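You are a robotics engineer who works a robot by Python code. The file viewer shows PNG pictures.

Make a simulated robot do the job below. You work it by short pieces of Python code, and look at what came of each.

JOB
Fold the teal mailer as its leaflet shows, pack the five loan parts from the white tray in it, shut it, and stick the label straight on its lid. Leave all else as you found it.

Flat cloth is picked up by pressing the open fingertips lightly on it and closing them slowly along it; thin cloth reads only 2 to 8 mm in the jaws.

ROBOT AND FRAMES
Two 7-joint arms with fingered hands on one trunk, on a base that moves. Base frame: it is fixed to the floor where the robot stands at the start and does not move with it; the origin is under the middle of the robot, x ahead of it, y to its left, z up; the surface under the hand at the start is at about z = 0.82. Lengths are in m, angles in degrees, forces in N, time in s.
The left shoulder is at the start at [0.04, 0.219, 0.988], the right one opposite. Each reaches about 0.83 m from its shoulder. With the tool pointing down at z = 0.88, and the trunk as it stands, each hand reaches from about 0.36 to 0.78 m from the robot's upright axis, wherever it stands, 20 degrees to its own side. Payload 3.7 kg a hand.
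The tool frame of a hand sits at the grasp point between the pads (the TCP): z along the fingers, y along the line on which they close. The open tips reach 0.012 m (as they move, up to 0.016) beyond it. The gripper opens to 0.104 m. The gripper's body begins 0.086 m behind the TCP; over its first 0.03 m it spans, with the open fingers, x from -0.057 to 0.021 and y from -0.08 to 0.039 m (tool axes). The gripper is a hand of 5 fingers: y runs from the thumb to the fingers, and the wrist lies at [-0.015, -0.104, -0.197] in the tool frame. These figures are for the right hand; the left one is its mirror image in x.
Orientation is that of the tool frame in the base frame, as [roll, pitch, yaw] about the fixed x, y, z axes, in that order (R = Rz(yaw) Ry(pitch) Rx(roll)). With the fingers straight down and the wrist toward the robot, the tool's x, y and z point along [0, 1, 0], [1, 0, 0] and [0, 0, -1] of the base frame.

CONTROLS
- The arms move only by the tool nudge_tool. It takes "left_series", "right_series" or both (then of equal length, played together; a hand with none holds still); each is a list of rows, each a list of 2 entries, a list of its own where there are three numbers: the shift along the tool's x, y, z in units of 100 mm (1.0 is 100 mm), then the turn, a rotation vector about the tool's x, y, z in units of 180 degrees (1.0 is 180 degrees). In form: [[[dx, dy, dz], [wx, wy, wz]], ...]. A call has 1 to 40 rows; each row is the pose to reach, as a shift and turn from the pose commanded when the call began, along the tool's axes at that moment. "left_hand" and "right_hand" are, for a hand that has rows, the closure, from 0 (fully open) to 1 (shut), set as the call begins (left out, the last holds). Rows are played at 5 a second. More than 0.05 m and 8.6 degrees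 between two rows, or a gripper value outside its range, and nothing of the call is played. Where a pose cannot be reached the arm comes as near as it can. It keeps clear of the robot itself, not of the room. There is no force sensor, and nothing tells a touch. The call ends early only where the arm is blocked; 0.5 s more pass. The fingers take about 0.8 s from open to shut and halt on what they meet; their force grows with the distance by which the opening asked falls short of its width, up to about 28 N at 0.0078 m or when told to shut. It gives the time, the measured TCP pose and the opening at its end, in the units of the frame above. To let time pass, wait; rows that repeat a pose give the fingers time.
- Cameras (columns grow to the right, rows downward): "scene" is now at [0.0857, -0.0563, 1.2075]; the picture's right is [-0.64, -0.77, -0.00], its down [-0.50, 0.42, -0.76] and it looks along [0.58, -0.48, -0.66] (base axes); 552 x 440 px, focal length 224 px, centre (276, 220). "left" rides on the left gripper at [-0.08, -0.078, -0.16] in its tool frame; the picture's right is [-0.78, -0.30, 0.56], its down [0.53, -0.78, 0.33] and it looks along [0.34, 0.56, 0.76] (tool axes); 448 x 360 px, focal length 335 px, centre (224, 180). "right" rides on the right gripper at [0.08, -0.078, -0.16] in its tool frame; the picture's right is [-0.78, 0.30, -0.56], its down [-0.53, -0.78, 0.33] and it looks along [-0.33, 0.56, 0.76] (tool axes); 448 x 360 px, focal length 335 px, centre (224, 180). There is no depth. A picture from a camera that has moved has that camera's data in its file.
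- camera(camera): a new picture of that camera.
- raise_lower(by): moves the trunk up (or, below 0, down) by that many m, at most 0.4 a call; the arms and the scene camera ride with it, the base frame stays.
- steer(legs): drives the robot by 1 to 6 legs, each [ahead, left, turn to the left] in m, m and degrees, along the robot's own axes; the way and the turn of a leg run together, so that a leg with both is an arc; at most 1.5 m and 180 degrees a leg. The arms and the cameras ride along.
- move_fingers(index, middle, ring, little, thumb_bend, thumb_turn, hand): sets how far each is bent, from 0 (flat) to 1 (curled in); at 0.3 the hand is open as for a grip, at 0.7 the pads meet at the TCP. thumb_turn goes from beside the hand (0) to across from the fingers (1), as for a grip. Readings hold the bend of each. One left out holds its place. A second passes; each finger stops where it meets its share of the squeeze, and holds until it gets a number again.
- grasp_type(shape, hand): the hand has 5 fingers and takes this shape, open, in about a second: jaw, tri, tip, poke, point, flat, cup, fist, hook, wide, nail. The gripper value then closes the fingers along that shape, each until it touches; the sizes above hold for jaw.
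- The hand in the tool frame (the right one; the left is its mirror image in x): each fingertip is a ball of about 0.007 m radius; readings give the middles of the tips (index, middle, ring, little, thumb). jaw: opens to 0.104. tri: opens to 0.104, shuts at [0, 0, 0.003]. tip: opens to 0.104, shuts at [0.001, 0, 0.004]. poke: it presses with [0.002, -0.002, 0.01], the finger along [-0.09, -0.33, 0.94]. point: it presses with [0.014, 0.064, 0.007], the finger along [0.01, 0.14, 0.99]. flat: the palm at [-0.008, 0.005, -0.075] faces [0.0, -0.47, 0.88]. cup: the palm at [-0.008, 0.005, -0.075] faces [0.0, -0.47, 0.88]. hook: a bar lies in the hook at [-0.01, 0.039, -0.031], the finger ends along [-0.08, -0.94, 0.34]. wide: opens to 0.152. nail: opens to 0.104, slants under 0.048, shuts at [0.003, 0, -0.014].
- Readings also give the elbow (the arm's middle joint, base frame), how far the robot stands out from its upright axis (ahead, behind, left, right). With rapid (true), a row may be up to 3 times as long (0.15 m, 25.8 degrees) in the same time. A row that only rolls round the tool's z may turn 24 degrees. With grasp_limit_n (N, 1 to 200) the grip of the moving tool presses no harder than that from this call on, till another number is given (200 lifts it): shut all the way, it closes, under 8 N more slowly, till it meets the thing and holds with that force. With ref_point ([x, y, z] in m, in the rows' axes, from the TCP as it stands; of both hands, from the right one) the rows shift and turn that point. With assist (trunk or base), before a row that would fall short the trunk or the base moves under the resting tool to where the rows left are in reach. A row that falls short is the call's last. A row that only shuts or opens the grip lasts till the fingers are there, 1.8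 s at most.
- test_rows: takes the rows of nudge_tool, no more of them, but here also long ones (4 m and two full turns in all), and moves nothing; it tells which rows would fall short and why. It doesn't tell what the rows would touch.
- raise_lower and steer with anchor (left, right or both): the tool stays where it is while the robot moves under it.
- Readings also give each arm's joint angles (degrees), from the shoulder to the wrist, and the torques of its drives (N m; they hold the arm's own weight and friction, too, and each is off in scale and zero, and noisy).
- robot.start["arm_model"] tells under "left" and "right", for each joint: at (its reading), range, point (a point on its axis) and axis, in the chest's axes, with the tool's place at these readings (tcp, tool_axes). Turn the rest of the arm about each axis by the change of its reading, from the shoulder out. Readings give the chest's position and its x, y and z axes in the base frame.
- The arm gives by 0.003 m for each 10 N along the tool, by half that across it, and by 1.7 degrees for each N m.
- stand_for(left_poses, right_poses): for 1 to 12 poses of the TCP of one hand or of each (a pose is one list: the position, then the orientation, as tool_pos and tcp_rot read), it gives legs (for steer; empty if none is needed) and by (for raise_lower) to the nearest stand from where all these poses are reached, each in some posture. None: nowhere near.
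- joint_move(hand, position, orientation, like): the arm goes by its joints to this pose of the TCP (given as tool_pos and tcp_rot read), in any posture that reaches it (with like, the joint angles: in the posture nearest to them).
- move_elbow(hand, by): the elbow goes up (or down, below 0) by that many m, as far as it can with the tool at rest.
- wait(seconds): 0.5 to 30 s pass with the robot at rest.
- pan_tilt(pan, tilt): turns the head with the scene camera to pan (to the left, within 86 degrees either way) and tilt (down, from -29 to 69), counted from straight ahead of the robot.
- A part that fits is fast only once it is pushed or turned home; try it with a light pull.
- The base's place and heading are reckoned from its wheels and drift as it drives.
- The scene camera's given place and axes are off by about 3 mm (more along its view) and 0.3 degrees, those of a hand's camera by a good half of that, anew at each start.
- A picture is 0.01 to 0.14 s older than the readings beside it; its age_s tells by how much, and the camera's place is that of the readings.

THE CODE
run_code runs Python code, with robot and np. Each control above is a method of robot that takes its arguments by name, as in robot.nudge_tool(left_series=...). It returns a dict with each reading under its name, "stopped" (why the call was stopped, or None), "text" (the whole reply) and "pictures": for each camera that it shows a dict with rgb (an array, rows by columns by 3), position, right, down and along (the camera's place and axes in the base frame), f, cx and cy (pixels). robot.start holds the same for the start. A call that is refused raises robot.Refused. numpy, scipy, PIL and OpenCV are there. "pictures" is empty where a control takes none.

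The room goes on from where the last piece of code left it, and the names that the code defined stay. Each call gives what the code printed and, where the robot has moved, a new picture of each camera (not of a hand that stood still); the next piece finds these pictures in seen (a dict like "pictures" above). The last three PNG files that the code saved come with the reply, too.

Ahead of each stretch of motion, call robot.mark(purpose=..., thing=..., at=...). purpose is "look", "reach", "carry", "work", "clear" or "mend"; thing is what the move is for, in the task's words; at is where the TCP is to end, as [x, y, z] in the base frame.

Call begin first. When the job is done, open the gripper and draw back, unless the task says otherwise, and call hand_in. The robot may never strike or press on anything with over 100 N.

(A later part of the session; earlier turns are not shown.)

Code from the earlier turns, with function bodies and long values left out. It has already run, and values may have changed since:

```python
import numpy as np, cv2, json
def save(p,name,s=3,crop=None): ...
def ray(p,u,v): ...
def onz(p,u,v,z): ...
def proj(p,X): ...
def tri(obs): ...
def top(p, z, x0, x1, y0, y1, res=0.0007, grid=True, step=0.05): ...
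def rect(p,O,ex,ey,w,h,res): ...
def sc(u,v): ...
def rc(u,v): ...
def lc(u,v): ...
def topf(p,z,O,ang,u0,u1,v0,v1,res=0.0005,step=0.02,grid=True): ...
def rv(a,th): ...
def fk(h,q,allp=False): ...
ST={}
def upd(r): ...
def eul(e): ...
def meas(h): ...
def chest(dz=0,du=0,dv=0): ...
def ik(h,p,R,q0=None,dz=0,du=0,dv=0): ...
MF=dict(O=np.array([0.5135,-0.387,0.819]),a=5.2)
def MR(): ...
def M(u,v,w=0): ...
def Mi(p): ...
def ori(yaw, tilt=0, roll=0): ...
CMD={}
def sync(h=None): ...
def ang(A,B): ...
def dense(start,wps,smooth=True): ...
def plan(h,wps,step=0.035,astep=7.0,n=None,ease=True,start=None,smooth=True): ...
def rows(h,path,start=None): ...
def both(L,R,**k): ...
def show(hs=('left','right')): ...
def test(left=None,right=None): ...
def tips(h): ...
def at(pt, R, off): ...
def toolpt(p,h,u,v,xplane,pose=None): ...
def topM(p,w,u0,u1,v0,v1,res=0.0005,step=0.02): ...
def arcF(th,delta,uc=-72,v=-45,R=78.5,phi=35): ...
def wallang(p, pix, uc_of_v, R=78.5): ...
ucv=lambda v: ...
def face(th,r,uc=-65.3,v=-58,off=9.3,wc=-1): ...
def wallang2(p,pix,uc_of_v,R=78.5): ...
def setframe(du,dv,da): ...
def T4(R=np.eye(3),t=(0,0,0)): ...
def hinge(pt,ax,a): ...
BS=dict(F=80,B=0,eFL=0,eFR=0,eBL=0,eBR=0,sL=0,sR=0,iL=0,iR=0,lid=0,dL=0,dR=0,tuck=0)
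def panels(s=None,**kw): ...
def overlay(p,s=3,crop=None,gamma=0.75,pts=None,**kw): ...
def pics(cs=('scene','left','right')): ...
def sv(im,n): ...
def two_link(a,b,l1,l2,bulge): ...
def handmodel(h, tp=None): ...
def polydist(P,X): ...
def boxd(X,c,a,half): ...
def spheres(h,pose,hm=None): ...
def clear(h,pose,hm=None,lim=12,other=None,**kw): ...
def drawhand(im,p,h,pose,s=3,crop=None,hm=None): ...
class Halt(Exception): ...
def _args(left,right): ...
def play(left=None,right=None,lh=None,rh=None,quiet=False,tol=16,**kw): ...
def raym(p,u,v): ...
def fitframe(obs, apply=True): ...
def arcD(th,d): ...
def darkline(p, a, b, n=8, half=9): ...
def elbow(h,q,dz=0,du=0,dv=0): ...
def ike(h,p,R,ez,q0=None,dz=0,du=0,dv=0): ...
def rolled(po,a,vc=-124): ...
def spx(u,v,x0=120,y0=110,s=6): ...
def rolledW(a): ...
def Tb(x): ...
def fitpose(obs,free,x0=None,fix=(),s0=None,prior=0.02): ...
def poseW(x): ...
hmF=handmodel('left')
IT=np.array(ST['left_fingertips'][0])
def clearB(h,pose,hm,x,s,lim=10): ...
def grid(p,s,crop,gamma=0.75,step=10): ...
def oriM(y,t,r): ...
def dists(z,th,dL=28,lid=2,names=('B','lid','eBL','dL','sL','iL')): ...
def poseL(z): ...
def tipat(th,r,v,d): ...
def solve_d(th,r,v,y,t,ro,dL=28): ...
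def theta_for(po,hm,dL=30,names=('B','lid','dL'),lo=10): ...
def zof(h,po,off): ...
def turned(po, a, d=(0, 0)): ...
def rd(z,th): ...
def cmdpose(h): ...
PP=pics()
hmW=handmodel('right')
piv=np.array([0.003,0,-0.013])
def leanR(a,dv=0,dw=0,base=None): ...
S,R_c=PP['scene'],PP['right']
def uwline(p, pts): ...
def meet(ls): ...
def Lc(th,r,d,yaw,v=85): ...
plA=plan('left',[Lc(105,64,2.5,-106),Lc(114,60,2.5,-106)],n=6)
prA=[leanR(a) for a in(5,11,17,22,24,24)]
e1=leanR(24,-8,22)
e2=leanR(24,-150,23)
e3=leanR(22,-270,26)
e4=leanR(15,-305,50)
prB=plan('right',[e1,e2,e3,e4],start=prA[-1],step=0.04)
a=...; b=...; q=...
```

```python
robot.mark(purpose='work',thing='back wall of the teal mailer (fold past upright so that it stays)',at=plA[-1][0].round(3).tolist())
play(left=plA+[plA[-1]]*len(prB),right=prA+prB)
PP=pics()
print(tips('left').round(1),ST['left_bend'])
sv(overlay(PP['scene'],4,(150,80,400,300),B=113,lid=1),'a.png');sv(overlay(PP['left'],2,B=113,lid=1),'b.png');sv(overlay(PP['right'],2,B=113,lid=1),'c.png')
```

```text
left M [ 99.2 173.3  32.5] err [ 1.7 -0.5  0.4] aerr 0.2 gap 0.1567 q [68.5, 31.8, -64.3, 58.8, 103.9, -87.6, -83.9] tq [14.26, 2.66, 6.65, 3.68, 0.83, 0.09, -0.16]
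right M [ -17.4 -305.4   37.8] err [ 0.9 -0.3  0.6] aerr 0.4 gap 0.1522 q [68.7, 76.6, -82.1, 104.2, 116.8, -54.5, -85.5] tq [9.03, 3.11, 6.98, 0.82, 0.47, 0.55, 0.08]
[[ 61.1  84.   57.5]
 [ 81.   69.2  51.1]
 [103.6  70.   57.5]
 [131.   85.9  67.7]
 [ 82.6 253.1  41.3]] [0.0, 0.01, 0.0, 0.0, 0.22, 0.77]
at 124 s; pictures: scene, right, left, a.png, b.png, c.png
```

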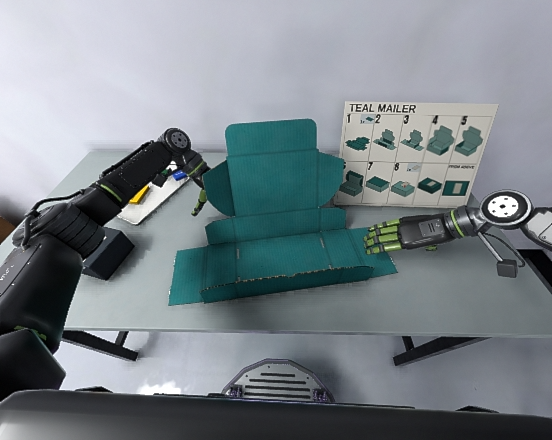

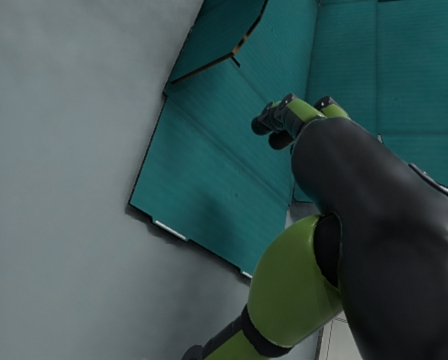

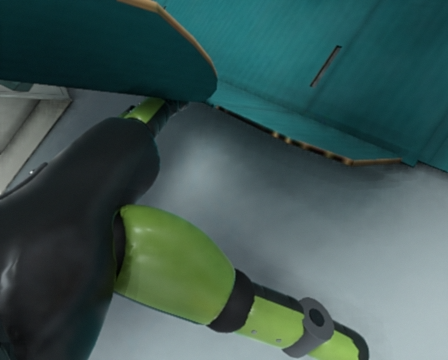

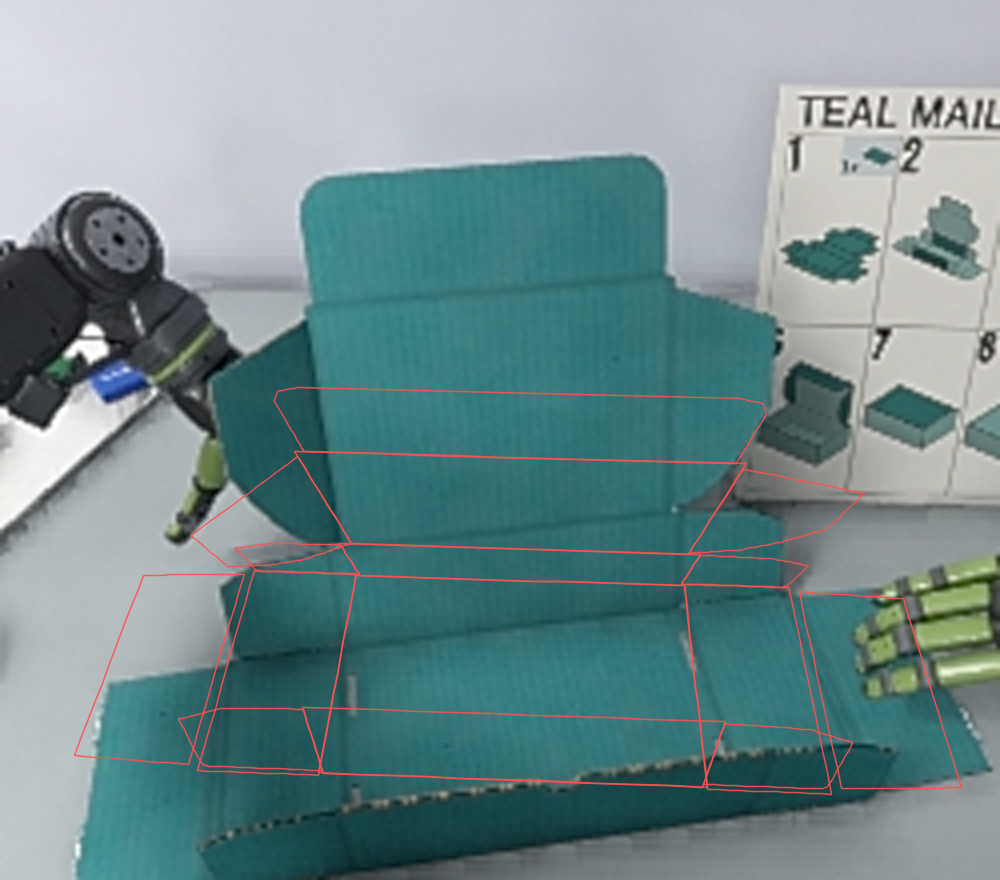

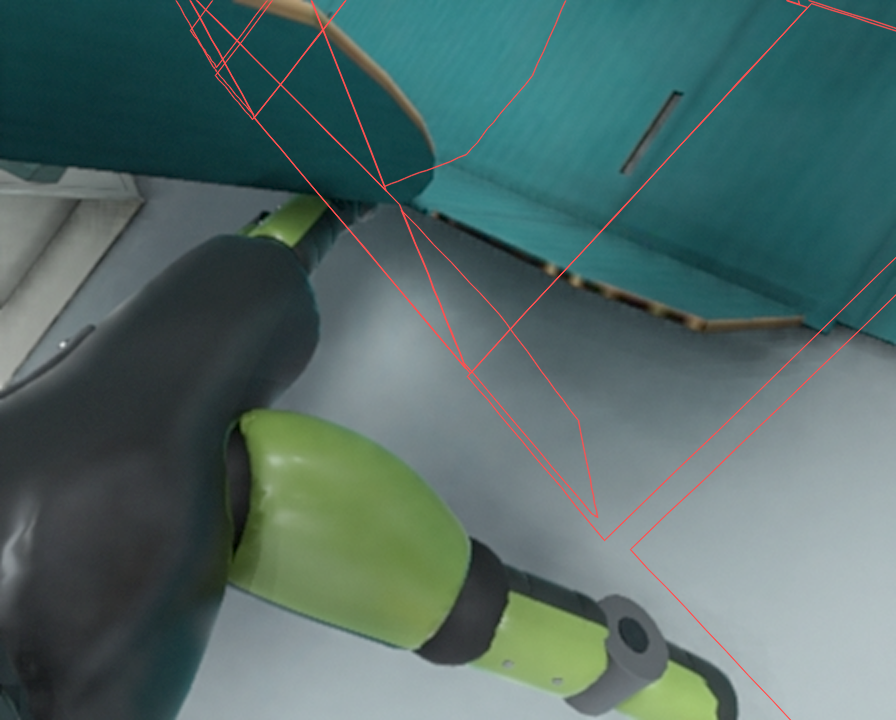

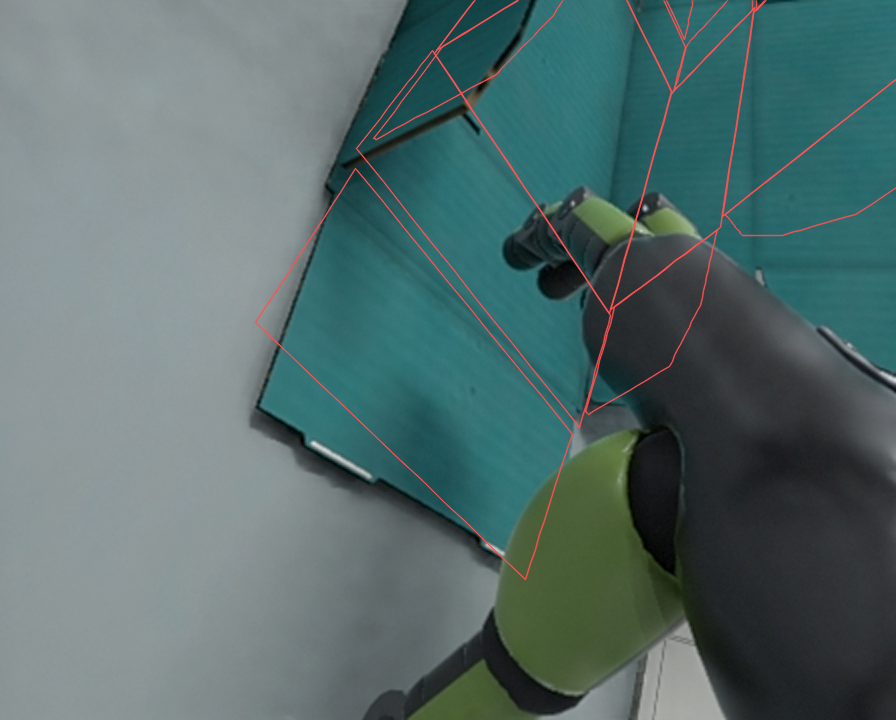

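```python
sv(grid(PP['scene'],5,(160,110,410,315),gamma=0.6),'a.png');sv(grid(PP['left'],2,(0,0,448,360),gamma=0.55,step=20),'b.png');sv(grid(PP['right'],2,(0,0,448,360),gamma=0.55,step=20),'c.png')
```

```text
at 124 s; pictures: a.png, b.png, c.png
```

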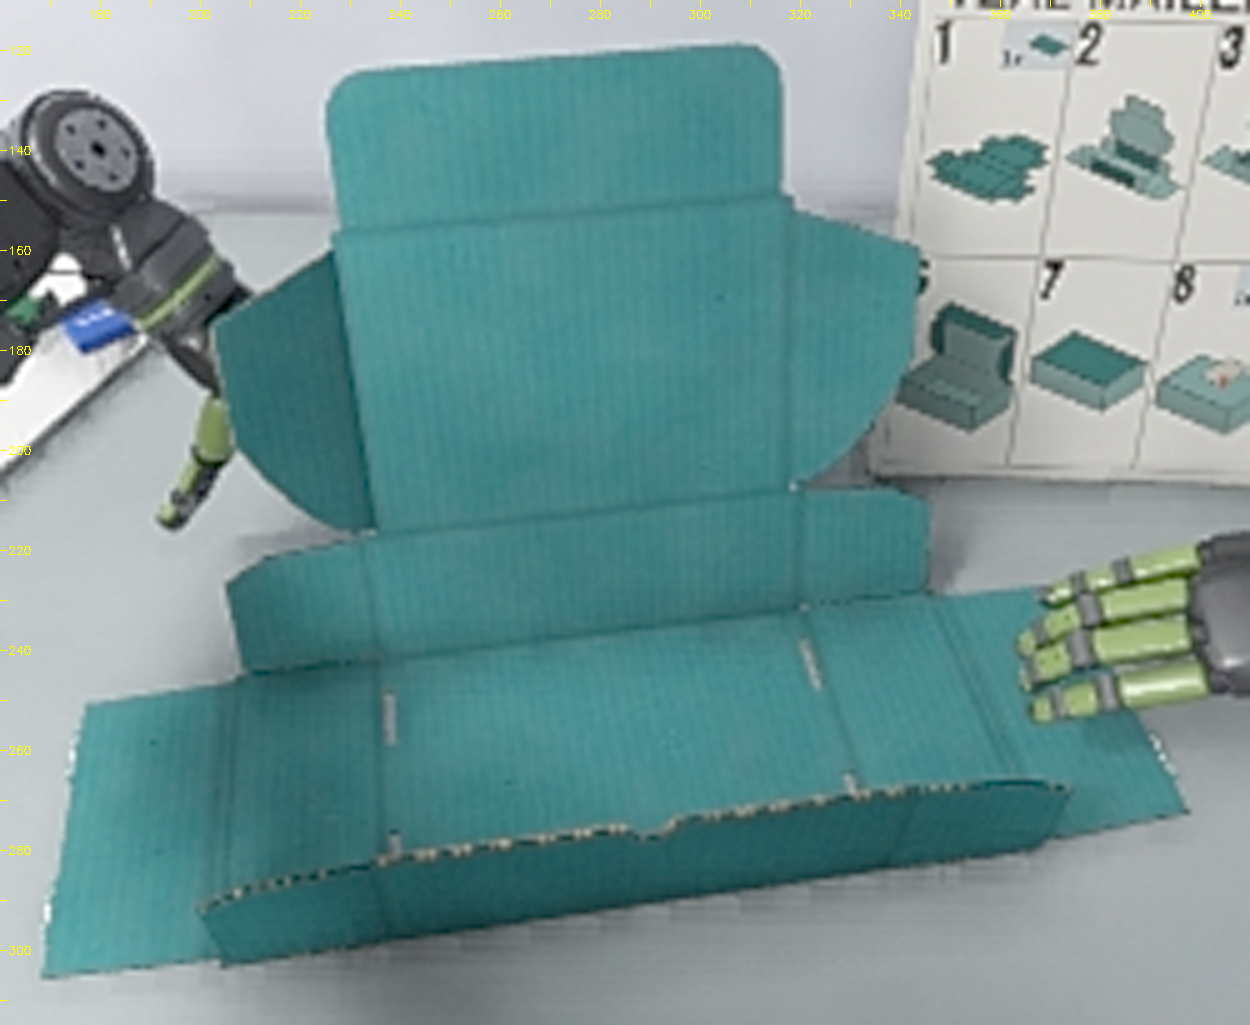

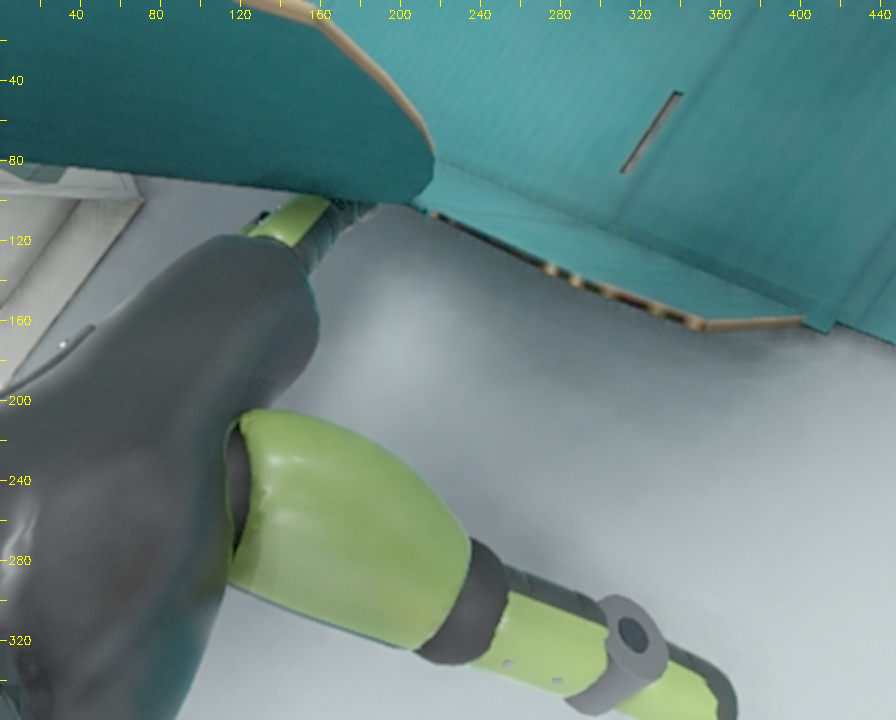

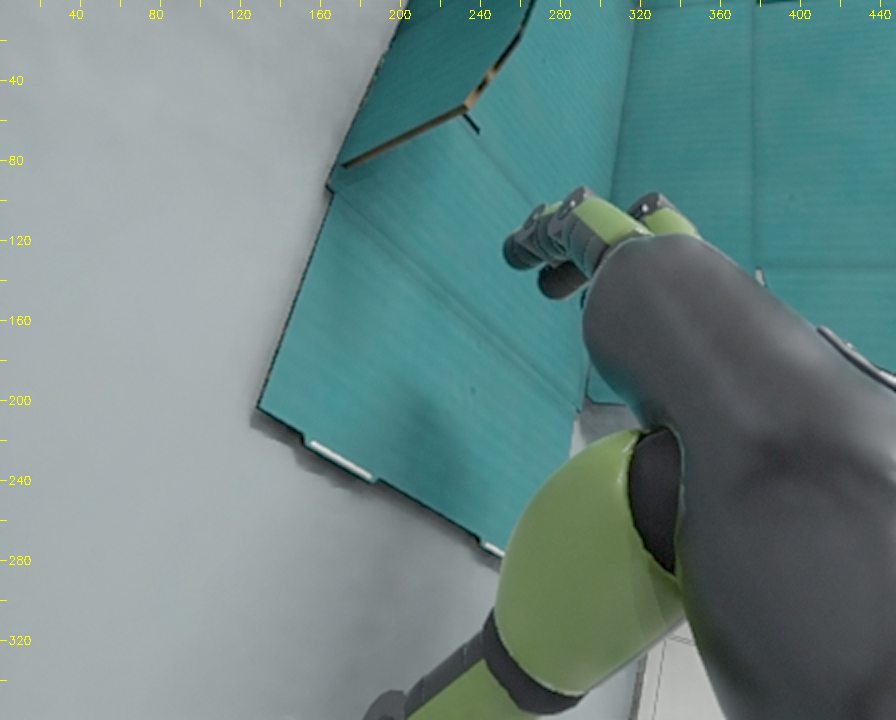

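```python
S,L_,R_c=PP['scene'],PP['left'],PP['right']
obs=[(S,177.4,250.8,'iL',1),(S,168.4,305.6,'iL',2),(S,397.8,272.4,'iR',2),(S,203,174,'dL',2),(S,343.8,159,'dR',2),(S,226.6,156.6,'lid',1),(S,318.6,149,'lid',2),(S,235.6,241.8,'B',0),(S,321,231.4,'B',3),(S,205,226.6,'eBL',3),(S,346,211.4,'eBR',3),
(L_,351,163,'eBL',3),(L_,401,160,'eBL',4),(L_,414,166,'sL',1),(R_c,129,203.5,'iR',2),(R_c,163,93.5,'sR',2),(R_c,289,206,'sR',1),(R_c,233,55,'eFR',3),(R_c,171,83.5,'eFR',4),(S,199.8,291.8,'eFL',3),(S,374,267.6,'eFR',3),(S,204.4,303.4,'sL',2)]
s0=dict(BS);s0.update(B=72,dL=33)
xB,sB=fitpose(obs,['F','B','lid','dL','dR','eBL','sR'],x0=[-40,-21,0,0,0,10],fix=(2,3,4),s0=s0)
xB2,sB2=fitpose(obs,['F','B','lid','dL','dR','eBL','sR','sL'],x0=xB,s0=sB)
```

```text
pose [-42.6 -12.2   0.    0.    0.   11.2] {'F': 92.2, 'B': 64.5, 'lid': 0.1, 'dL': 41.6, 'dR': 10.9, 'eBL': -0.1, 'sR': 0.6} rms 1.2 [-1.  1. -1.  1. -0. -1. -0.  1.  0. -0. -1. -0. -2. -1.  0.  0. -2.  0.
 -1. -0. -1. -2.  0. -0. -0.  0. -3. -1. -1.  0. -1. -2.  1. -2.  1. -1.
  0.  2. -1.  1. -0. -1. -0.  1.]
pose [-42.7 -12.    0.    0.5   0.8  11.3] {'F': 91.1, 'B': 65.3, 'lid': 0.1, 'dL': 39.6, 'dR': 7.0, 'eBL': -0.3, 'sR': 1.1, 'sL': -1.3} rms 1.1 [-1.  2. -1.  2. -0. -1. -0.  1. -0.  0. -1. -0. -2. -0.  0.  1. -3.  1.
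 -1. -0. -1. -1. -0. -0. -0.  0. -2. -0. -0.  0. -0. -2. -1. -2.  0. -0.
  0.  3. -1.  0. -0. -1. -1.  1.]
at 124 s; pictures: none, as the robot has not moved
```

```python
setframe(xB[0],xB[1],xB[5]);BS.update(F=91.5,B=64.5,lid=0,dL=38,dR=3,eBL=0);print(MF)
rb=np.array([*ST['robot x, y, heading'][:2],0.82]);print('robot in M',Mi(rb).round(0),ST['robot x, y, heading'][2]-MF['a'])
print(zof('left',CMD['left'],IT).round(1),tips('left').round(0),clear('left',meas('left')))
def stand(u,v,a=0):
    hd=ST['robot x, y, heading'][2];rb=np.array([*ST['robot x, y, heading'][:2],0.82]);d=rv([0,0,1],-hd)@(M(u,v,0)-rb)
    return MF['a']+a-hd,d[:2]
SA,SD=stand(-480,10);print(SA,SD)
hmW0=handmodel('right',ST['right_fingertips']);print(ST['right_fingertips'])
def stop_pose(psi,tilt,lean,v,hm,gap=1.0):
    R=ori(psi,tilt,-lean);n,c,r_=hm;n=np.array(n);X=c@(MR().T@R).T
    w=3.0-(X[:,2]-r_).min();low=(X[:,2]+w<88);k=np.argmax(np.where(low,X[:,0]+r_,-1e9))
    u=-83-gap-(X[k,0]+r_[k]);return (M(u,v-X[k,1],w),R),n[k],X[k,2]+w
def thmax(h,po,hm,mg=3,lid=3):
    n,X,r_=spheres(h,po,hm);Xm=(X-MF['O'])@MR()*1000
    for th in np.arange(100,160,1.):
        P=panels(B=th,lid=lid)
        if min((polydist(P[k],Xm)-1.4-r_).min() for k in('B','lid','dR','dL','tuck'))<=mg: return th
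for psi in(45,55,65,75):
  for tilt,lean in((0,0),(0,10),(0,20),(0,30)):
    po,nm,hh=stop_pose(psi,tilt,lean,70,hmW0);q,e,el=ike('right',*turned(po,SA,SD),1.04)
    print(psi,tilt,lean,nm,'h %.0f'%hh,thmax('right',po,hmW0),'%.1f'%e,q.round(0))
q=None
for z in[(125,75,58,-100,0,0),(107,70,70,-100,0,0),(80,70,68,-103,0,0),(50,70,55,-103,0,0),(30,70,38,-100,0,0)]:
    q,e1,e2=ik('left',*turned(poseL(np.array(z,float)),SA,SD),q);print(z,'%.1f'%e1,q.round(0))
```

```text
{'O': array([ 0.43195638, -0.45717364,  0.82      ]), 'a': np.float64(6.437187330552039)}
robot in M [-391.   81.    0.] -11.037187330552038
[ 118.9   75.4   57.2 -117.2    0.     0. ] [[120.  74.  58.]
 [137.  56.  51.]
 [159.  52.  57.]
 [189.  62.  68.]
 [174. 236.  41.]] idx-B 1, idx-lid -1, palm-lid 10, idx-dL 3, palm-dL 10
11.037187330552038 [-0.0738946  -0.08705805]
[[0.0059, 0.0826, -0.0142], [-0.0108, 0.083, -0.013], [-0.027, 0.0828, -0.0165], [-0.0453, 0.0784, -0.0383], [0.0004, -0.0829, -0.0147]]
45 0 0 lit h 35 145.0 0.0 [  71.   24. -103.  131.   28.  -73.   72.]
45 0 10 lit h 42 147.0 0.0 [  71.   18. -105.  131.   25.  -84.   71.]
45 0 20 lit h 50 149.0 0.0 [  72.   13. -108.  130.   22.  -94.   70.]
45 0 30 lit h 56 150.0 0.0 [  72.    7. -111.  128.   19. -103.   68.]
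55 0 0 lit h 35 141.0 0.0 [  69.   30. -100.  131.   33.  -63.   56.]
55 0 10 lit h 42 145.0 0.0 [  70.   26. -103.  132.   26.  -74.   58.]
55 0 20 lit h 50 148.0 0.0 [  71.   21. -107.  133.   20.  -84.   58.]
55 0 30 lit h 56 149.0 0.0 [  72.   16. -111.  132.   14.  -93.   58.]
65 0 0 lit h 35 135.0 0.0 [ 68.  35. -96. 129.  42. -55.  37.]
65 0 10 lit h 42 140.0 0.0 [  69.   32. -100.  132.   31.  -63.   42.]
65 0 20 lit h 50 145.0 0.0 [  70.   29. -104.  133.   21.  -72.   44.]
65 0 30 lit h 56 148.0 0.0 [  71.   24. -109.  134.   12.  -81.   46.]
75 0 0 lit h 35 131.0 0.0 [ 67.  38. -93. 125.  56. -51.  16.]
75 0 10 lit h 42 135.0 0.0 [ 68.  37. -96. 129.  41. -55.  23.]
75 0 20 lit h 50 140.0 0.0 [  68.   35. -100.  132.   27.  -61.   28.]
75 0 30 lit h 56 145.0 39.0 [  99.   20. -146.  134.  163.   58.  -98.]
(125, 75, 58, -100, 0, 0) 9.3 [  80.    6.  -58.    8.   94.  -88. -102.]
(107, 70, 70, -100, 0, 0) 0.6 [  81.    6.  -58.    8.   95.  -91. -101.]
(80, 70, 68, -103, 0, 0) 0.0 [ 74.  16. -58.  33.  96. -91. -90.]
(50, 70, 55, -103, 0, 0) 0.0 [ 68.  24. -58.  51.  96. -89. -82.]
(30, 70, 38, -100, 0, 0) 0.0 [ 62.  29. -57.  63.  96. -84. -75.]
at 124 s; pictures: none, as the robot has not moved
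```

```python
pl=plan('left',[poseL(np.array(z,float)) for z in[(128,78,55,-104,0,0),(134,80,52,-90,0,0)]],astep=7.5,ease=False)
for po in pl: print(zof('left',po,IT).round(0),clear('left',po,hmF,lim=8))
SA,SD=stand(-462,20);print(SA,SD,ik('left',*turned(pl[-1],SA,SD)),ik('right',*turned(CMD['right'],SA,SD)))
leg=rv([0,0,1],-SA/2)@np.r_[SD,0]
robot.mark(purpose='mend',thing='back wall of the teal mailer (stand square to the slid blank)',at=pl[-1][0].round(3).tolist())
play(left=pl)
r=upd(robot.steer(legs=[[float(leg[0]),float(leg[1]),float(SA)]],anchor='both'))
print(r['stopped'],ST['robot x, y, heading']);show();sync()
PP=pics()
sv(overlay(PP['scene'],4,(150,80,400,300)),'a.png');sv(overlay(PP['left'],2),'b.png');sv(overlay(PP['right'],2),'c.png')
```

```text
[ 124.   77.   56. -110.    0.    0.] idx-B 4, idx-lid 1, idx-dL 2
[ 128.   78.   55. -104.    0.    0.] idx-B 7, idx-lid 2, idx-dL 2
[132.  79.  54. -97.   0.   0.] idx-lid 2, idx-dL 2
[134.  80.  52. -90.   0.   0.] idx-lid 2, idx-dL 2
11.037187330552038 [-0.058142   -0.07379699] (array([ 72.9041827 ,  20.18027311, -64.73133905,  37.40995291,
       101.48101946, -80.38576844, -79.7926106 ]), np.float64(0.0002849913569306848), np.float64(8.207987372948217e-05)) (array([ 68.56556849,  79.24524955, -82.89110527, 106.21936616,
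       112.47255738, -48.15367613, -74.69450779]), np.float64(6.703191254680425e-05), np.float64(4.399731310192069e-05))
left M [145.8 174.9  27.1] err [-0.3 -1.   0.2] aerr 0.4 gap 0.1567 q [61.9, 47.6, -64.2, 84.6, 99.6, -67.5, -51.8] tq [11.49, 3.26, 7.89, 3.08, 0.69, 0.41, -0.19]
None [-0.0274, -0.4886, 6.1]
left M [146.1 171.6  25.4] err [ 0.  -4.3 -1.5] aerr 0.2 gap 0.1567 q [72.7, 20.7, -63.8, 38.6, 100.7, -80.6, -79.0] tq [15.53, 1.79, 5.46, 3.54, 0.79, 0.17, -0.2]
right M [ -34.1 -294.4   36.5] err [-0.8 -2.3 -0.7] aerr 0.2 gap 0.1522 q [72.2, 79.5, -86.3, 106.7, 112.9, -48.1, -74.3] tq [8.24, 2.2, 7.03, 0.19, 0.47, 0.67, 0.01]
at 129 s; pictures: scene, left, a.png, b.png, c.png
```

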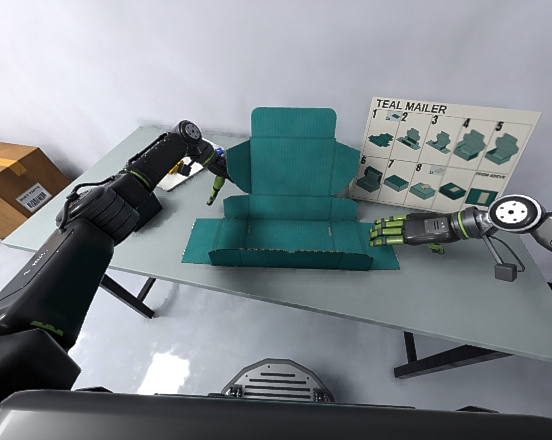

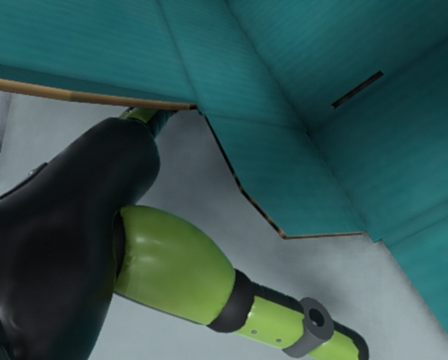

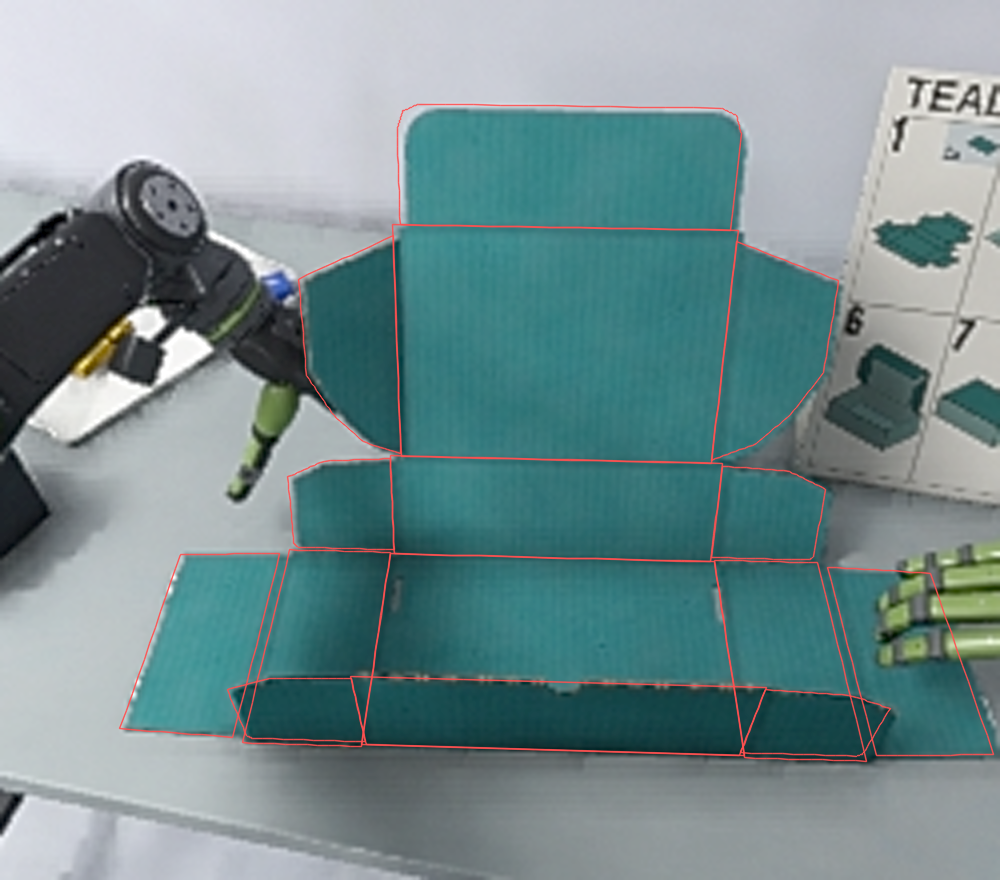

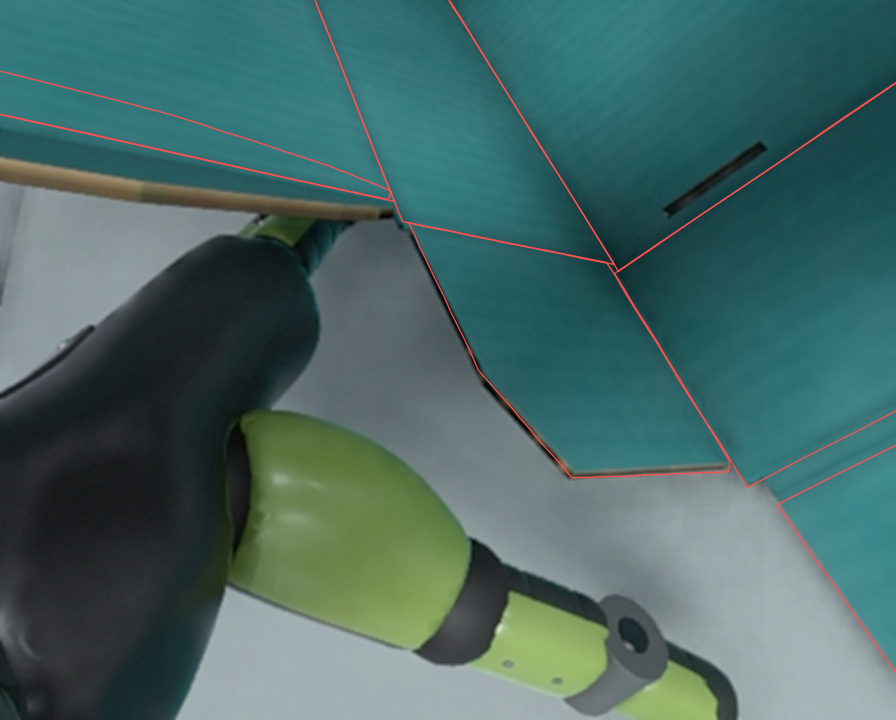

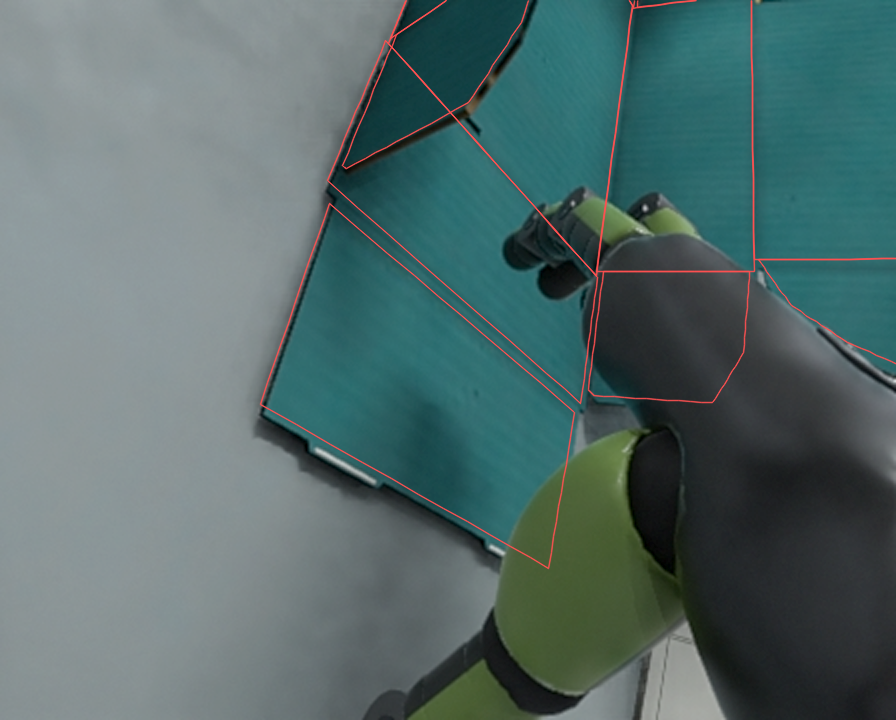

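```python
BS.update(dL=29)
SP,nm,hh=stop_pose(50,0,5,72,hmW0);print(Mi(SP[0]).round(1),nm,hh,thmax('right',SP,hmW0))
z=zof('right',SP,[0,0,0]);print(z.round(1),zof('right',CMD['right'],[0,0,0]).round(1))
wp=[(M(-60,-280,80),ori(80,0,-13)),(M(-130,-190,100),ori(70,0,-10)),(M(z[0]-14,-70,70),ori(57,0,-6)),(M(z[0]-10,z[1]-8,22),ori(50,0,-5)),(SP[0]+MR()@[-0.003,0,0.002],SP[1]),SP]
pr=plan('right',wp,step=0.038)
q=None
for po in pr:
    q,a,b=ik('right',*po,q);print(Mi(po[0]).round(0),round(a,1),q.round(0),elbow('right',q).round(2),clear('right',po,hmW0,lim=10))
def Lc(th,r,d,yaw,v=72,du=0): return poseL(np.r_[np.array(tipat(th,r,v,d))+[du,0,0],yaw,0,0])
wl=[Lc(70,66,19,-93,75),Lc(78,65,11,-99,74),Lc(88,64,6,-103,73,-3),Lc(100,63,4,-105,72,-5),Lc(114,61,2.5,-106,72,-7),Lc(128,58,2.5,-104,72,-8),Lc(140,56,2.5,-102,72,-8)]
pl=plan('left',wl,step=0.011,astep=4)
q=None
for po in pl:
    th=theta_for(po,hmF,names=('B','lid'));q,a,b=ik('left',*po,q);print(zof('left',po,IT).round(0),th,round(a,1),q[3].round(0),clear('left',po,hmF,lim=6,B=th or 64))
test(right=pr);test(left=pl)
```

```text
[-172.9   38.8   -3.8] lit 38.29321231853317 145.0
[-172.9   38.8   -3.8   50.     0.    -5. ] [-3.410e+01 -2.944e+02  3.650e+01  8.270e+01  1.000e-01 -1.490e+01]
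[ -47. -289.   63.] 0.0 [ 75.  82. -85. 111. 112. -51. -69.] [ 0.13 -1.    1.12] 
[ -62. -279.   81.] 0.0 [ 76.  84. -84. 115. 110. -52. -62.] [ 0.12 -1.01  1.13] 
[ -80. -261.   89.] 0.0 [ 77.  85. -84. 122. 106. -51. -53.] [ 0.12 -1.01  1.13] 
[-101. -234.   96.] 0.0 [ 78.  86. -83. 129.  99. -50. -40.] [ 0.11 -1.01  1.13] 
[-122. -203.  100.] 0.0 [ 78.  85. -83. 136.  91. -49. -25.] [ 0.12 -1.01  1.13] 
[-140. -174.   99.] 0.0 [ 78.  82. -83. 142.  81. -50.  -9.] [ 0.14 -1.    1.13] 
[-160. -143.   93.] 11.4 [ 133.   66. -146.  143.   76.  -32.    9.] [ 0.18 -0.97  1.22] 
[-177. -111.   84.] 21.0 [ 130.   52. -146.  143.   63.  -27.   33.] [ 0.23 -0.93  1.26] 
[-186.  -80.   73.] 24.7 [ 128.   37. -146.  143.   43.  -26.   67.] [ 0.27 -0.86  1.29] 
[-187.  -48.   63.] 21.5 [ 128.   20. -146.  143.   24.  -31.   99.] [ 0.29 -0.77  1.31] 
[-186.  -14.   51.] 13.0 [ 130.    2. -146.  143.   13.  -38.  126.] [ 0.29 -0.68  1.33] 
[-184.   14.   37.] 0.8 [ 127.   -5. -143.  143.   14.  -48.  133.] [ 0.29 -0.63  1.32] 
[-183.   32.   20.] 0.0 [ 124.   -9. -142.  140.   16.  -50.  135.] [ 0.3  -0.61  1.3 ] 
[-173.   39.   -4.] 0.0 [ 119.  -11. -145.  135.   14.  -51.  134.] [ 0.31 -0.6   1.27] lit-F 2, idx-table 3, mid-table 4, ring-table 8, th-table 3
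[124.  75.  56. -92.  -0.   0.] 68.0 0.0 40.0 idx-B 6, idx-lid -2, idx-dL -2, palm-dL 3
[115.  75.  60. -96.   0.   0.] 72.0 0.0 39.0 idx-B 2, idx-lid -2, idx-dL -2, palm-dL 5
[106.  74.  63. -99.   0.   0.] 77.0 0.0 38.0 idx-B 0, idx-lid -1, idx-dL 0
[  92.   73.   65. -102.    0.    0.] 87.0 0.0 41.0 idx-B -1, idx-lid 0
[  78.   72.   65. -104.    0.    0.] 99.0 0.0 45.0 idx-B -1, idx-lid 3
[  66.   72.   64. -105.    0.    0.] 110.0 0.0 50.0 idx-B -1, idx-lid 6
[  56.   72.   60. -106.    0.    0.] 121.0 0.0 54.0 idx-B -0
[  48.   72.   55. -105.    0.    0.] 129.0 0.0 58.0 idx-B -0
[  41.   72.   50. -104.    0.    0.] 136.0 0.0 61.0 idx-B -1
[  36.   72.   45. -103.    0.    0.] 143.0 0.0 64.0 idx-B -1
[  32.   72.   39. -102.    0.    0.] 149.0 0.0 67.0 idx-B -1, mid-B 4
right hand would fall short: row 7, 8, 9, 10, 11, 12, 13, 14 (row 7: joint 4 at its end (1 is at the shoulder); short by 0.029 m and 3.0 degrees; another posture of the arm reaches the last pose; with assist the robot looks for a place from which the rows are in reach)
right fingertips at the last pose, as now bent (base frame): [[0.296, -0.365, 0.83], [0.31, -0.374, 0.83], [0.323, -0.383, 0.835], [0.335, -0.396, 0.858], [0.209, -0.506, 0.831]]
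every row is in reach
left fingertips at the last pose, as now bent (base frame): [[0.457, -0.381, 0.86], [0.479, -0.392, 0.854], [0.502, -0.387, 0.859], [0.526, -0.366, 0.87], [0.448, -0.211, 0.844]]
at 129 s; pictures: scene
```

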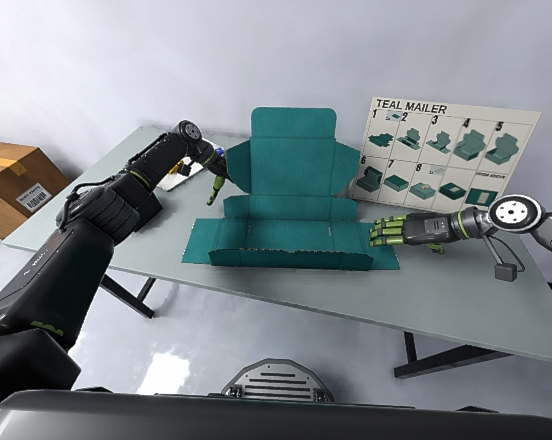

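```python
wp=[(M(-95,-303,36),ori(83,0,-11)),(M(-150,-275,30),ori(83,0,-6)),(M(-160,-150,22),ori(82,0,-5)),(M(-169,-40,16),ori(68,0,-5)),(M(-180,25,8),ori(54,0,-5)),SP]
pr=plan('right',wp,step=0.042)
q=None
for po in pr:
    q,a,b=ik('right',*po,q);print(Mi(po[0]).round(0),round(a,1),q.round(0),elbow('right',q).round(2),clear('right',po,hmW0,lim=10))
test(right=pr)
```

```text
[ -65. -303.   36.] 0.0 [ 71.  84. -87. 110. 115. -49. -76.] [ 0.12 -1.01  1.12] 
[ -96. -303.   36.] 0.0 [ 71.  88. -87. 114. 115. -49. -75.] [ 0.1  -1.01  1.13] 
[-133. -289.   33.] 0.0 [ 70.  91. -88. 121. 114. -49. -72.] [ 0.08 -1.02  1.14] 
[-153. -268.   29.] 0.0 [ 69.  91. -89. 125. 110. -47. -66.] [ 0.08 -1.02  1.14] 
[-158. -233.   26.] 0.0 [ 69.  88. -90. 130. 102. -44. -55.] [ 0.1  -1.01  1.13] 
[-159. -189.   24.] 0.0 [ 68.  81. -90. 133.  91. -43. -40.] [ 0.13 -1.    1.11] 
[-160. -145.   22.] 0.0 [ 68.  74. -90. 136.  79. -43. -24.] [ 0.17 -0.99  1.1 ] 
[-163. -104.   20.] 0.0 [ 64.  66. -88. 139.  63. -47.  -2.] [ 0.2  -0.97  1.08] 
[-166.  -65.   18.] 0.0 [ 61.  56. -86. 141.  50. -54.  15.] [ 0.23 -0.93  1.05] 
[-170.  -32.   15.] 0.0 [ 58.  47. -85. 141.  41. -63.  28.] [ 0.26 -0.9   1.02] 
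[-177.   -3.   13.] 0.0 [ 55.  39. -85. 141.  33. -73.  38.] [ 0.27 -0.86  0.99] 
[-180.   21.    9.] 0.0 [ 53.  31. -86. 139.  27. -80.  45.] [ 0.28 -0.82  0.97] 
[-173.   39.   -4.] 0.0 [ 51.  26. -87. 135.  23. -84.  49.] [ 0.28 -0.8   0.96] lit-F 2, idx-table 3, mid-table 4, ring-table 8, th-table 3
every row is in reach
right fingertips at the last pose, as now bent (base frame): [[0.296, -0.365, 0.83], [0.31, -0.374, 0.83], [0.323, -0.383, 0.835], [0.335, -0.396, 0.858], [0.209, -0.506, 0.831]]
at 129 s; pictures: scene
```

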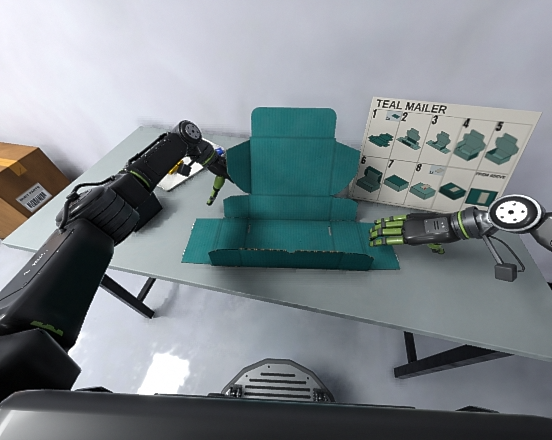

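```python
robot.mark(purpose='reach',thing='foot of the front wall of the teal mailer (as a stop)',at=SP[0].round(3).tolist())
play(right=pr);print(ST['right_elbow'],tips('right').round(0))
robot.mark(purpose='work',thing='back wall of the teal mailer (fold past upright so that it stays)',at=pl[-2][0].round(3).tolist())
play(left=pl[:-1])
PP=pics()
print(tips('left').round(1),ST['left_bend'],tips('right').round(0))
sv(overlay(PP['scene'],4,(150,100,400,320),B=130,lid=2),'a.png');sv(overlay(PP['left'],2,B=130,lid=2),'b.png');sv(overlay(PP['right'],2,B=130,lid=2),'c.png')
```

```text
right M [-172.6   39.9   -3.3] err [0.3 1.1 0.5] aerr 0.4 gap 0.1522 q [53.4, 26.3, -88.6, 135.5, 23.2, -83.5, 51.3] tq [10.11, -0.4, 5.34, 3.28, -0.65, 0.6, -0.01]
[0.2843, -0.7978, 0.9608] [[-125.  108.   10.]
 [-112.   97.   10.]
 [-100.   87.   15.]
 [ -90.   73.   39.]
 [-227.  -23.   11.]]
left M [ 71.  164.1  22.3] err [1.2 1.5 2.7] aerr 1.1 gap 0.1591 q [65.3, 30.8, -62.0, 64.4, 101.2, -83.5, -76.1] tq [11.53, 1.83, 5.29, 4.63, 0.53, -0.45, -0.28]
[[ 40.5  71.   50.8]
 [ 58.7  59.5  43. ]
 [ 81.2  61.7  49.2]
 [107.7  79.3  58.9]
 [ 50.1 243.   29.7]] [0.0, 0.01, 0.0, 0.0, 0.22, 0.77] [[-126.  108.   10.]
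 [-113.   98.   11.]
 [-101.   88.   16.]
 [ -91.   74.   39.]
 [-227.  -22.   11.]]
at 135 s; pictures: scene, right, left, a.png, b.png, c.png
```

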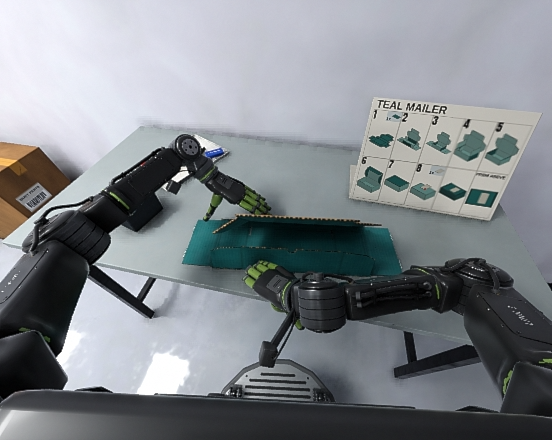

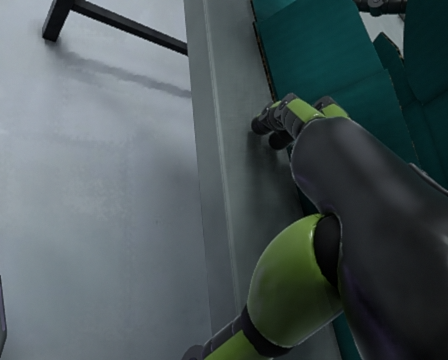

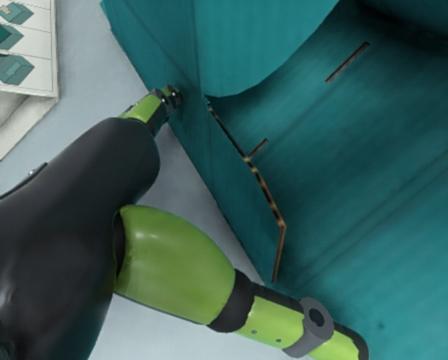

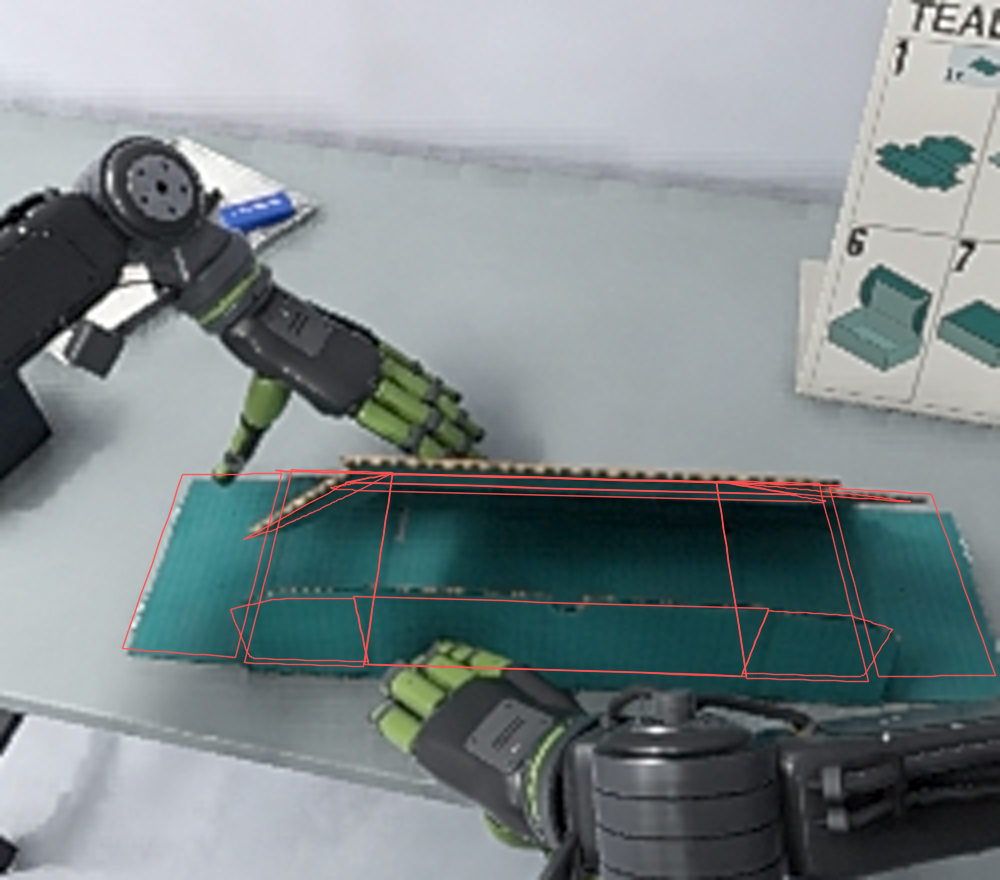

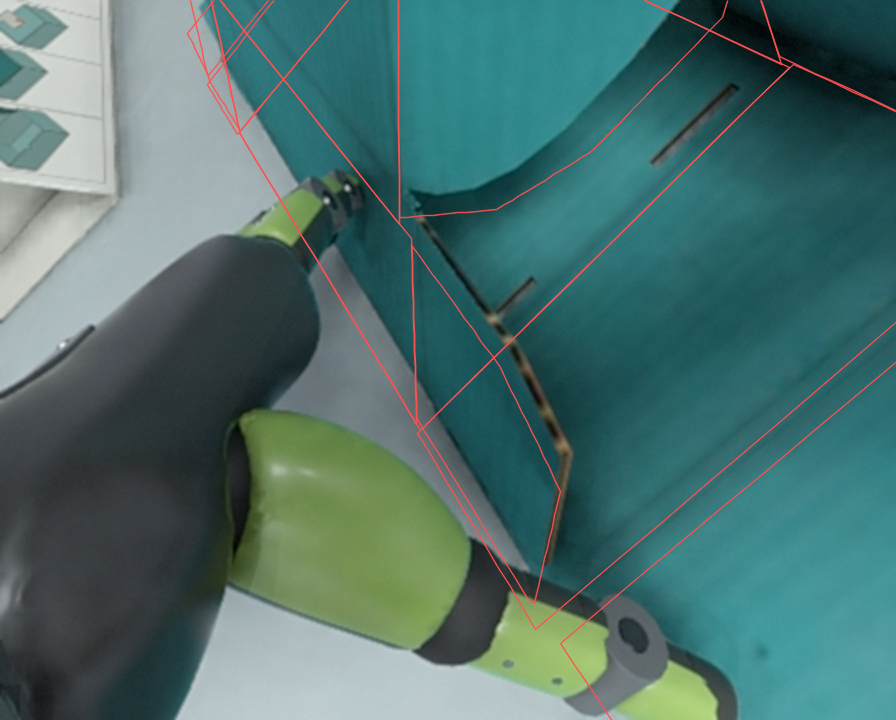

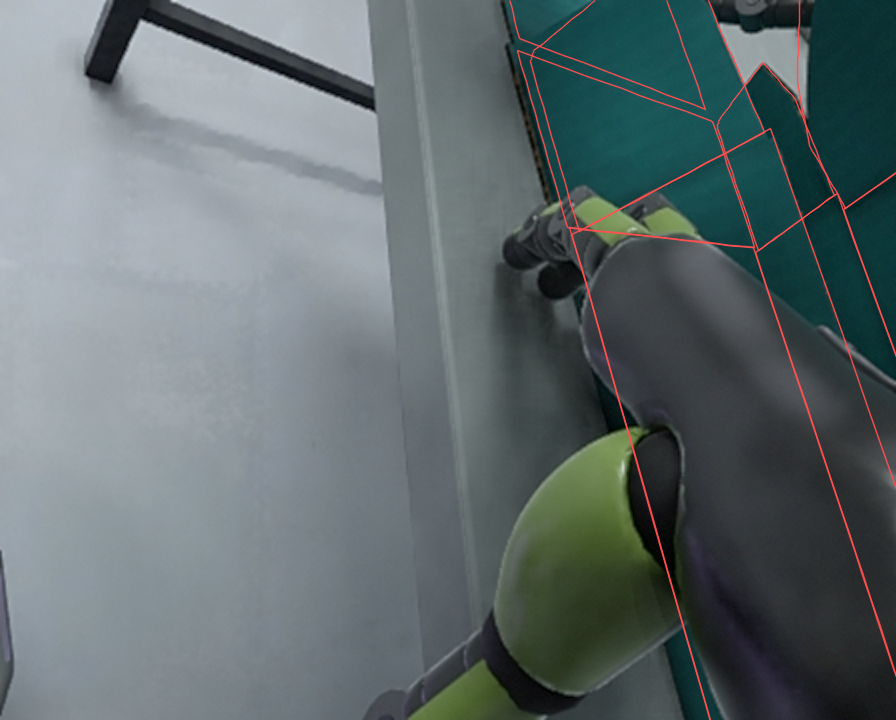

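```python
S,L_,R_c=PP['scene'],PP['left'],PP['right']
obs=[(S,150+187/4,100+480/4,'iL',1),(S,150+125/4,100+655/4,'iL',2),(S,150+950/4,100+514/4,'iR',1),(S,150+250/4,100+532/4,'dL',2),(S,150+927/4,100+499/4,'dR',2),(S,150+590/4,100+470/4,'tuck',(3,4)),(S,150+893/4,100+636/4,'eFR',3),
(L_,285,226,'eBL',3),(L_,274.5,282,'eBL',4),(L_,208,107,'B',1),(L_,166,124,'B',(0,3)),(L_,235,240,'B',(0,3)),(R_c,381.5,32,'eBL',3),(R_c,253,23,'sL',2),(R_c,355,0,'F',(1,2)),(R_c,384,68,'F',(1,2))]
s0=dict(BS);s0.update(B=128,F=100)
xB,sB=fitpose(obs,['F','B','lid','dL','eBL'],x0=[-8,0,0,0,0,-1],fix=(2,3,4),s0=s0)
R_,t_=Tb(xB);print(((tips('left')-t_)@R_)[0].round(1),rd(((tips('left')-t_)@R_)[0],sB['B']),rd((zof('left',CMD['left'],IT)[:3]-t_)@R_,sB['B']))
```

```text
pose [-10.3  -3.8   0.    0.    0.   -1. ] {'F': 92.4, 'B': 127.6, 'lid': 0.6, 'dL': 31.8, 'eBL': 1.9} rms 1.6 [ 0. -0. -0.  0. -2. -1. -1.  0. -1. -0.  0.  2.  3.  0.  1. -0.  2. -1.
 -1. -1. -3. -2.  2.  0.  3.  4. -2.]
[49.5 75.6 50.8] (59, 5) (56, -2)
at 135 s; pictures: none, as the robot has not moved
```

```python
setframe(xB[0],xB[1],xB[5]);BS.update(B=127.6,F=94,dL=31,lid=1)
print(zof('left',CMD['left'],IT).round(1))
wl=[poseL(np.r_[tipat(th,r,76,d),y,t,0]) for th,r,d,y,t in[(135,55.5,-2,-101.5,-0.7),(142,55,-2.3,-101,-1.4),(149,55,-2.5,-100,-2)]]
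for po in wl: print(zof('left',po,IT).round(1),clear('left',(po[0]+[0,0,0.005],po[1]),hmF,lim=8,B=149))
robot.mark(purpose='work',thing='back wall of the teal mailer (fold past upright so that it stays)',at=wl[-1][0].round(3).tolist())
play(left=wl)
PP=pics()
print(tips('left').round(1),ST['left_bend'],tips('right').round(0))
sv(overlay(PP['scene'],4,(150,130,400,330),B=148,lid=1),'a.png');sv(overlay(PP['left'],2,B=148,lid=1),'b.png');sv(overlay(PP['right'],2,B=148,lid=1),'c.png')
```

```text
[  45.2   76.6   44.7 -102.1    0.     0. ]
[  40.8   76.    39.2 -101.5   -0.7    0. ] idx-B 8
[  36.7   76.    33.4 -101.    -1.4    0. ] idx-B 1, mid-B 6
[  33.1   76.    27.6 -100.    -2.     0. ] idx-B -6, mid-B -1
left M [ 63.6 169.9  12.3] err [1.8 0.8 6.5] aerr 2.0 gap 0.1631 q [63.8, 34.1, -64.0, 70.7, 101.0, -79.4, -71.6] tq [8.19, 1.39, 3.16, 3.98, -0.2, -0.87, -0.54]
[[ 40.7  71.5  43.8]
 [ 57.5  64.4  30.9]
 [ 79.9  67.8  37.2]
 [105.3  86.7  47.4]
 [ 38.  247.3  21.1]] [0.0, 0.01, 0.0, 0.0, 0.22, 0.77] [[-117.  110.   10.]
 [-104.  100.   11.]
 [ -92.   90.   16.]
 [ -82.   76.   39.]
 [-217.  -22.   11.]]
at 136 s; pictures: scene, left, a.png, b.png, c.png
```

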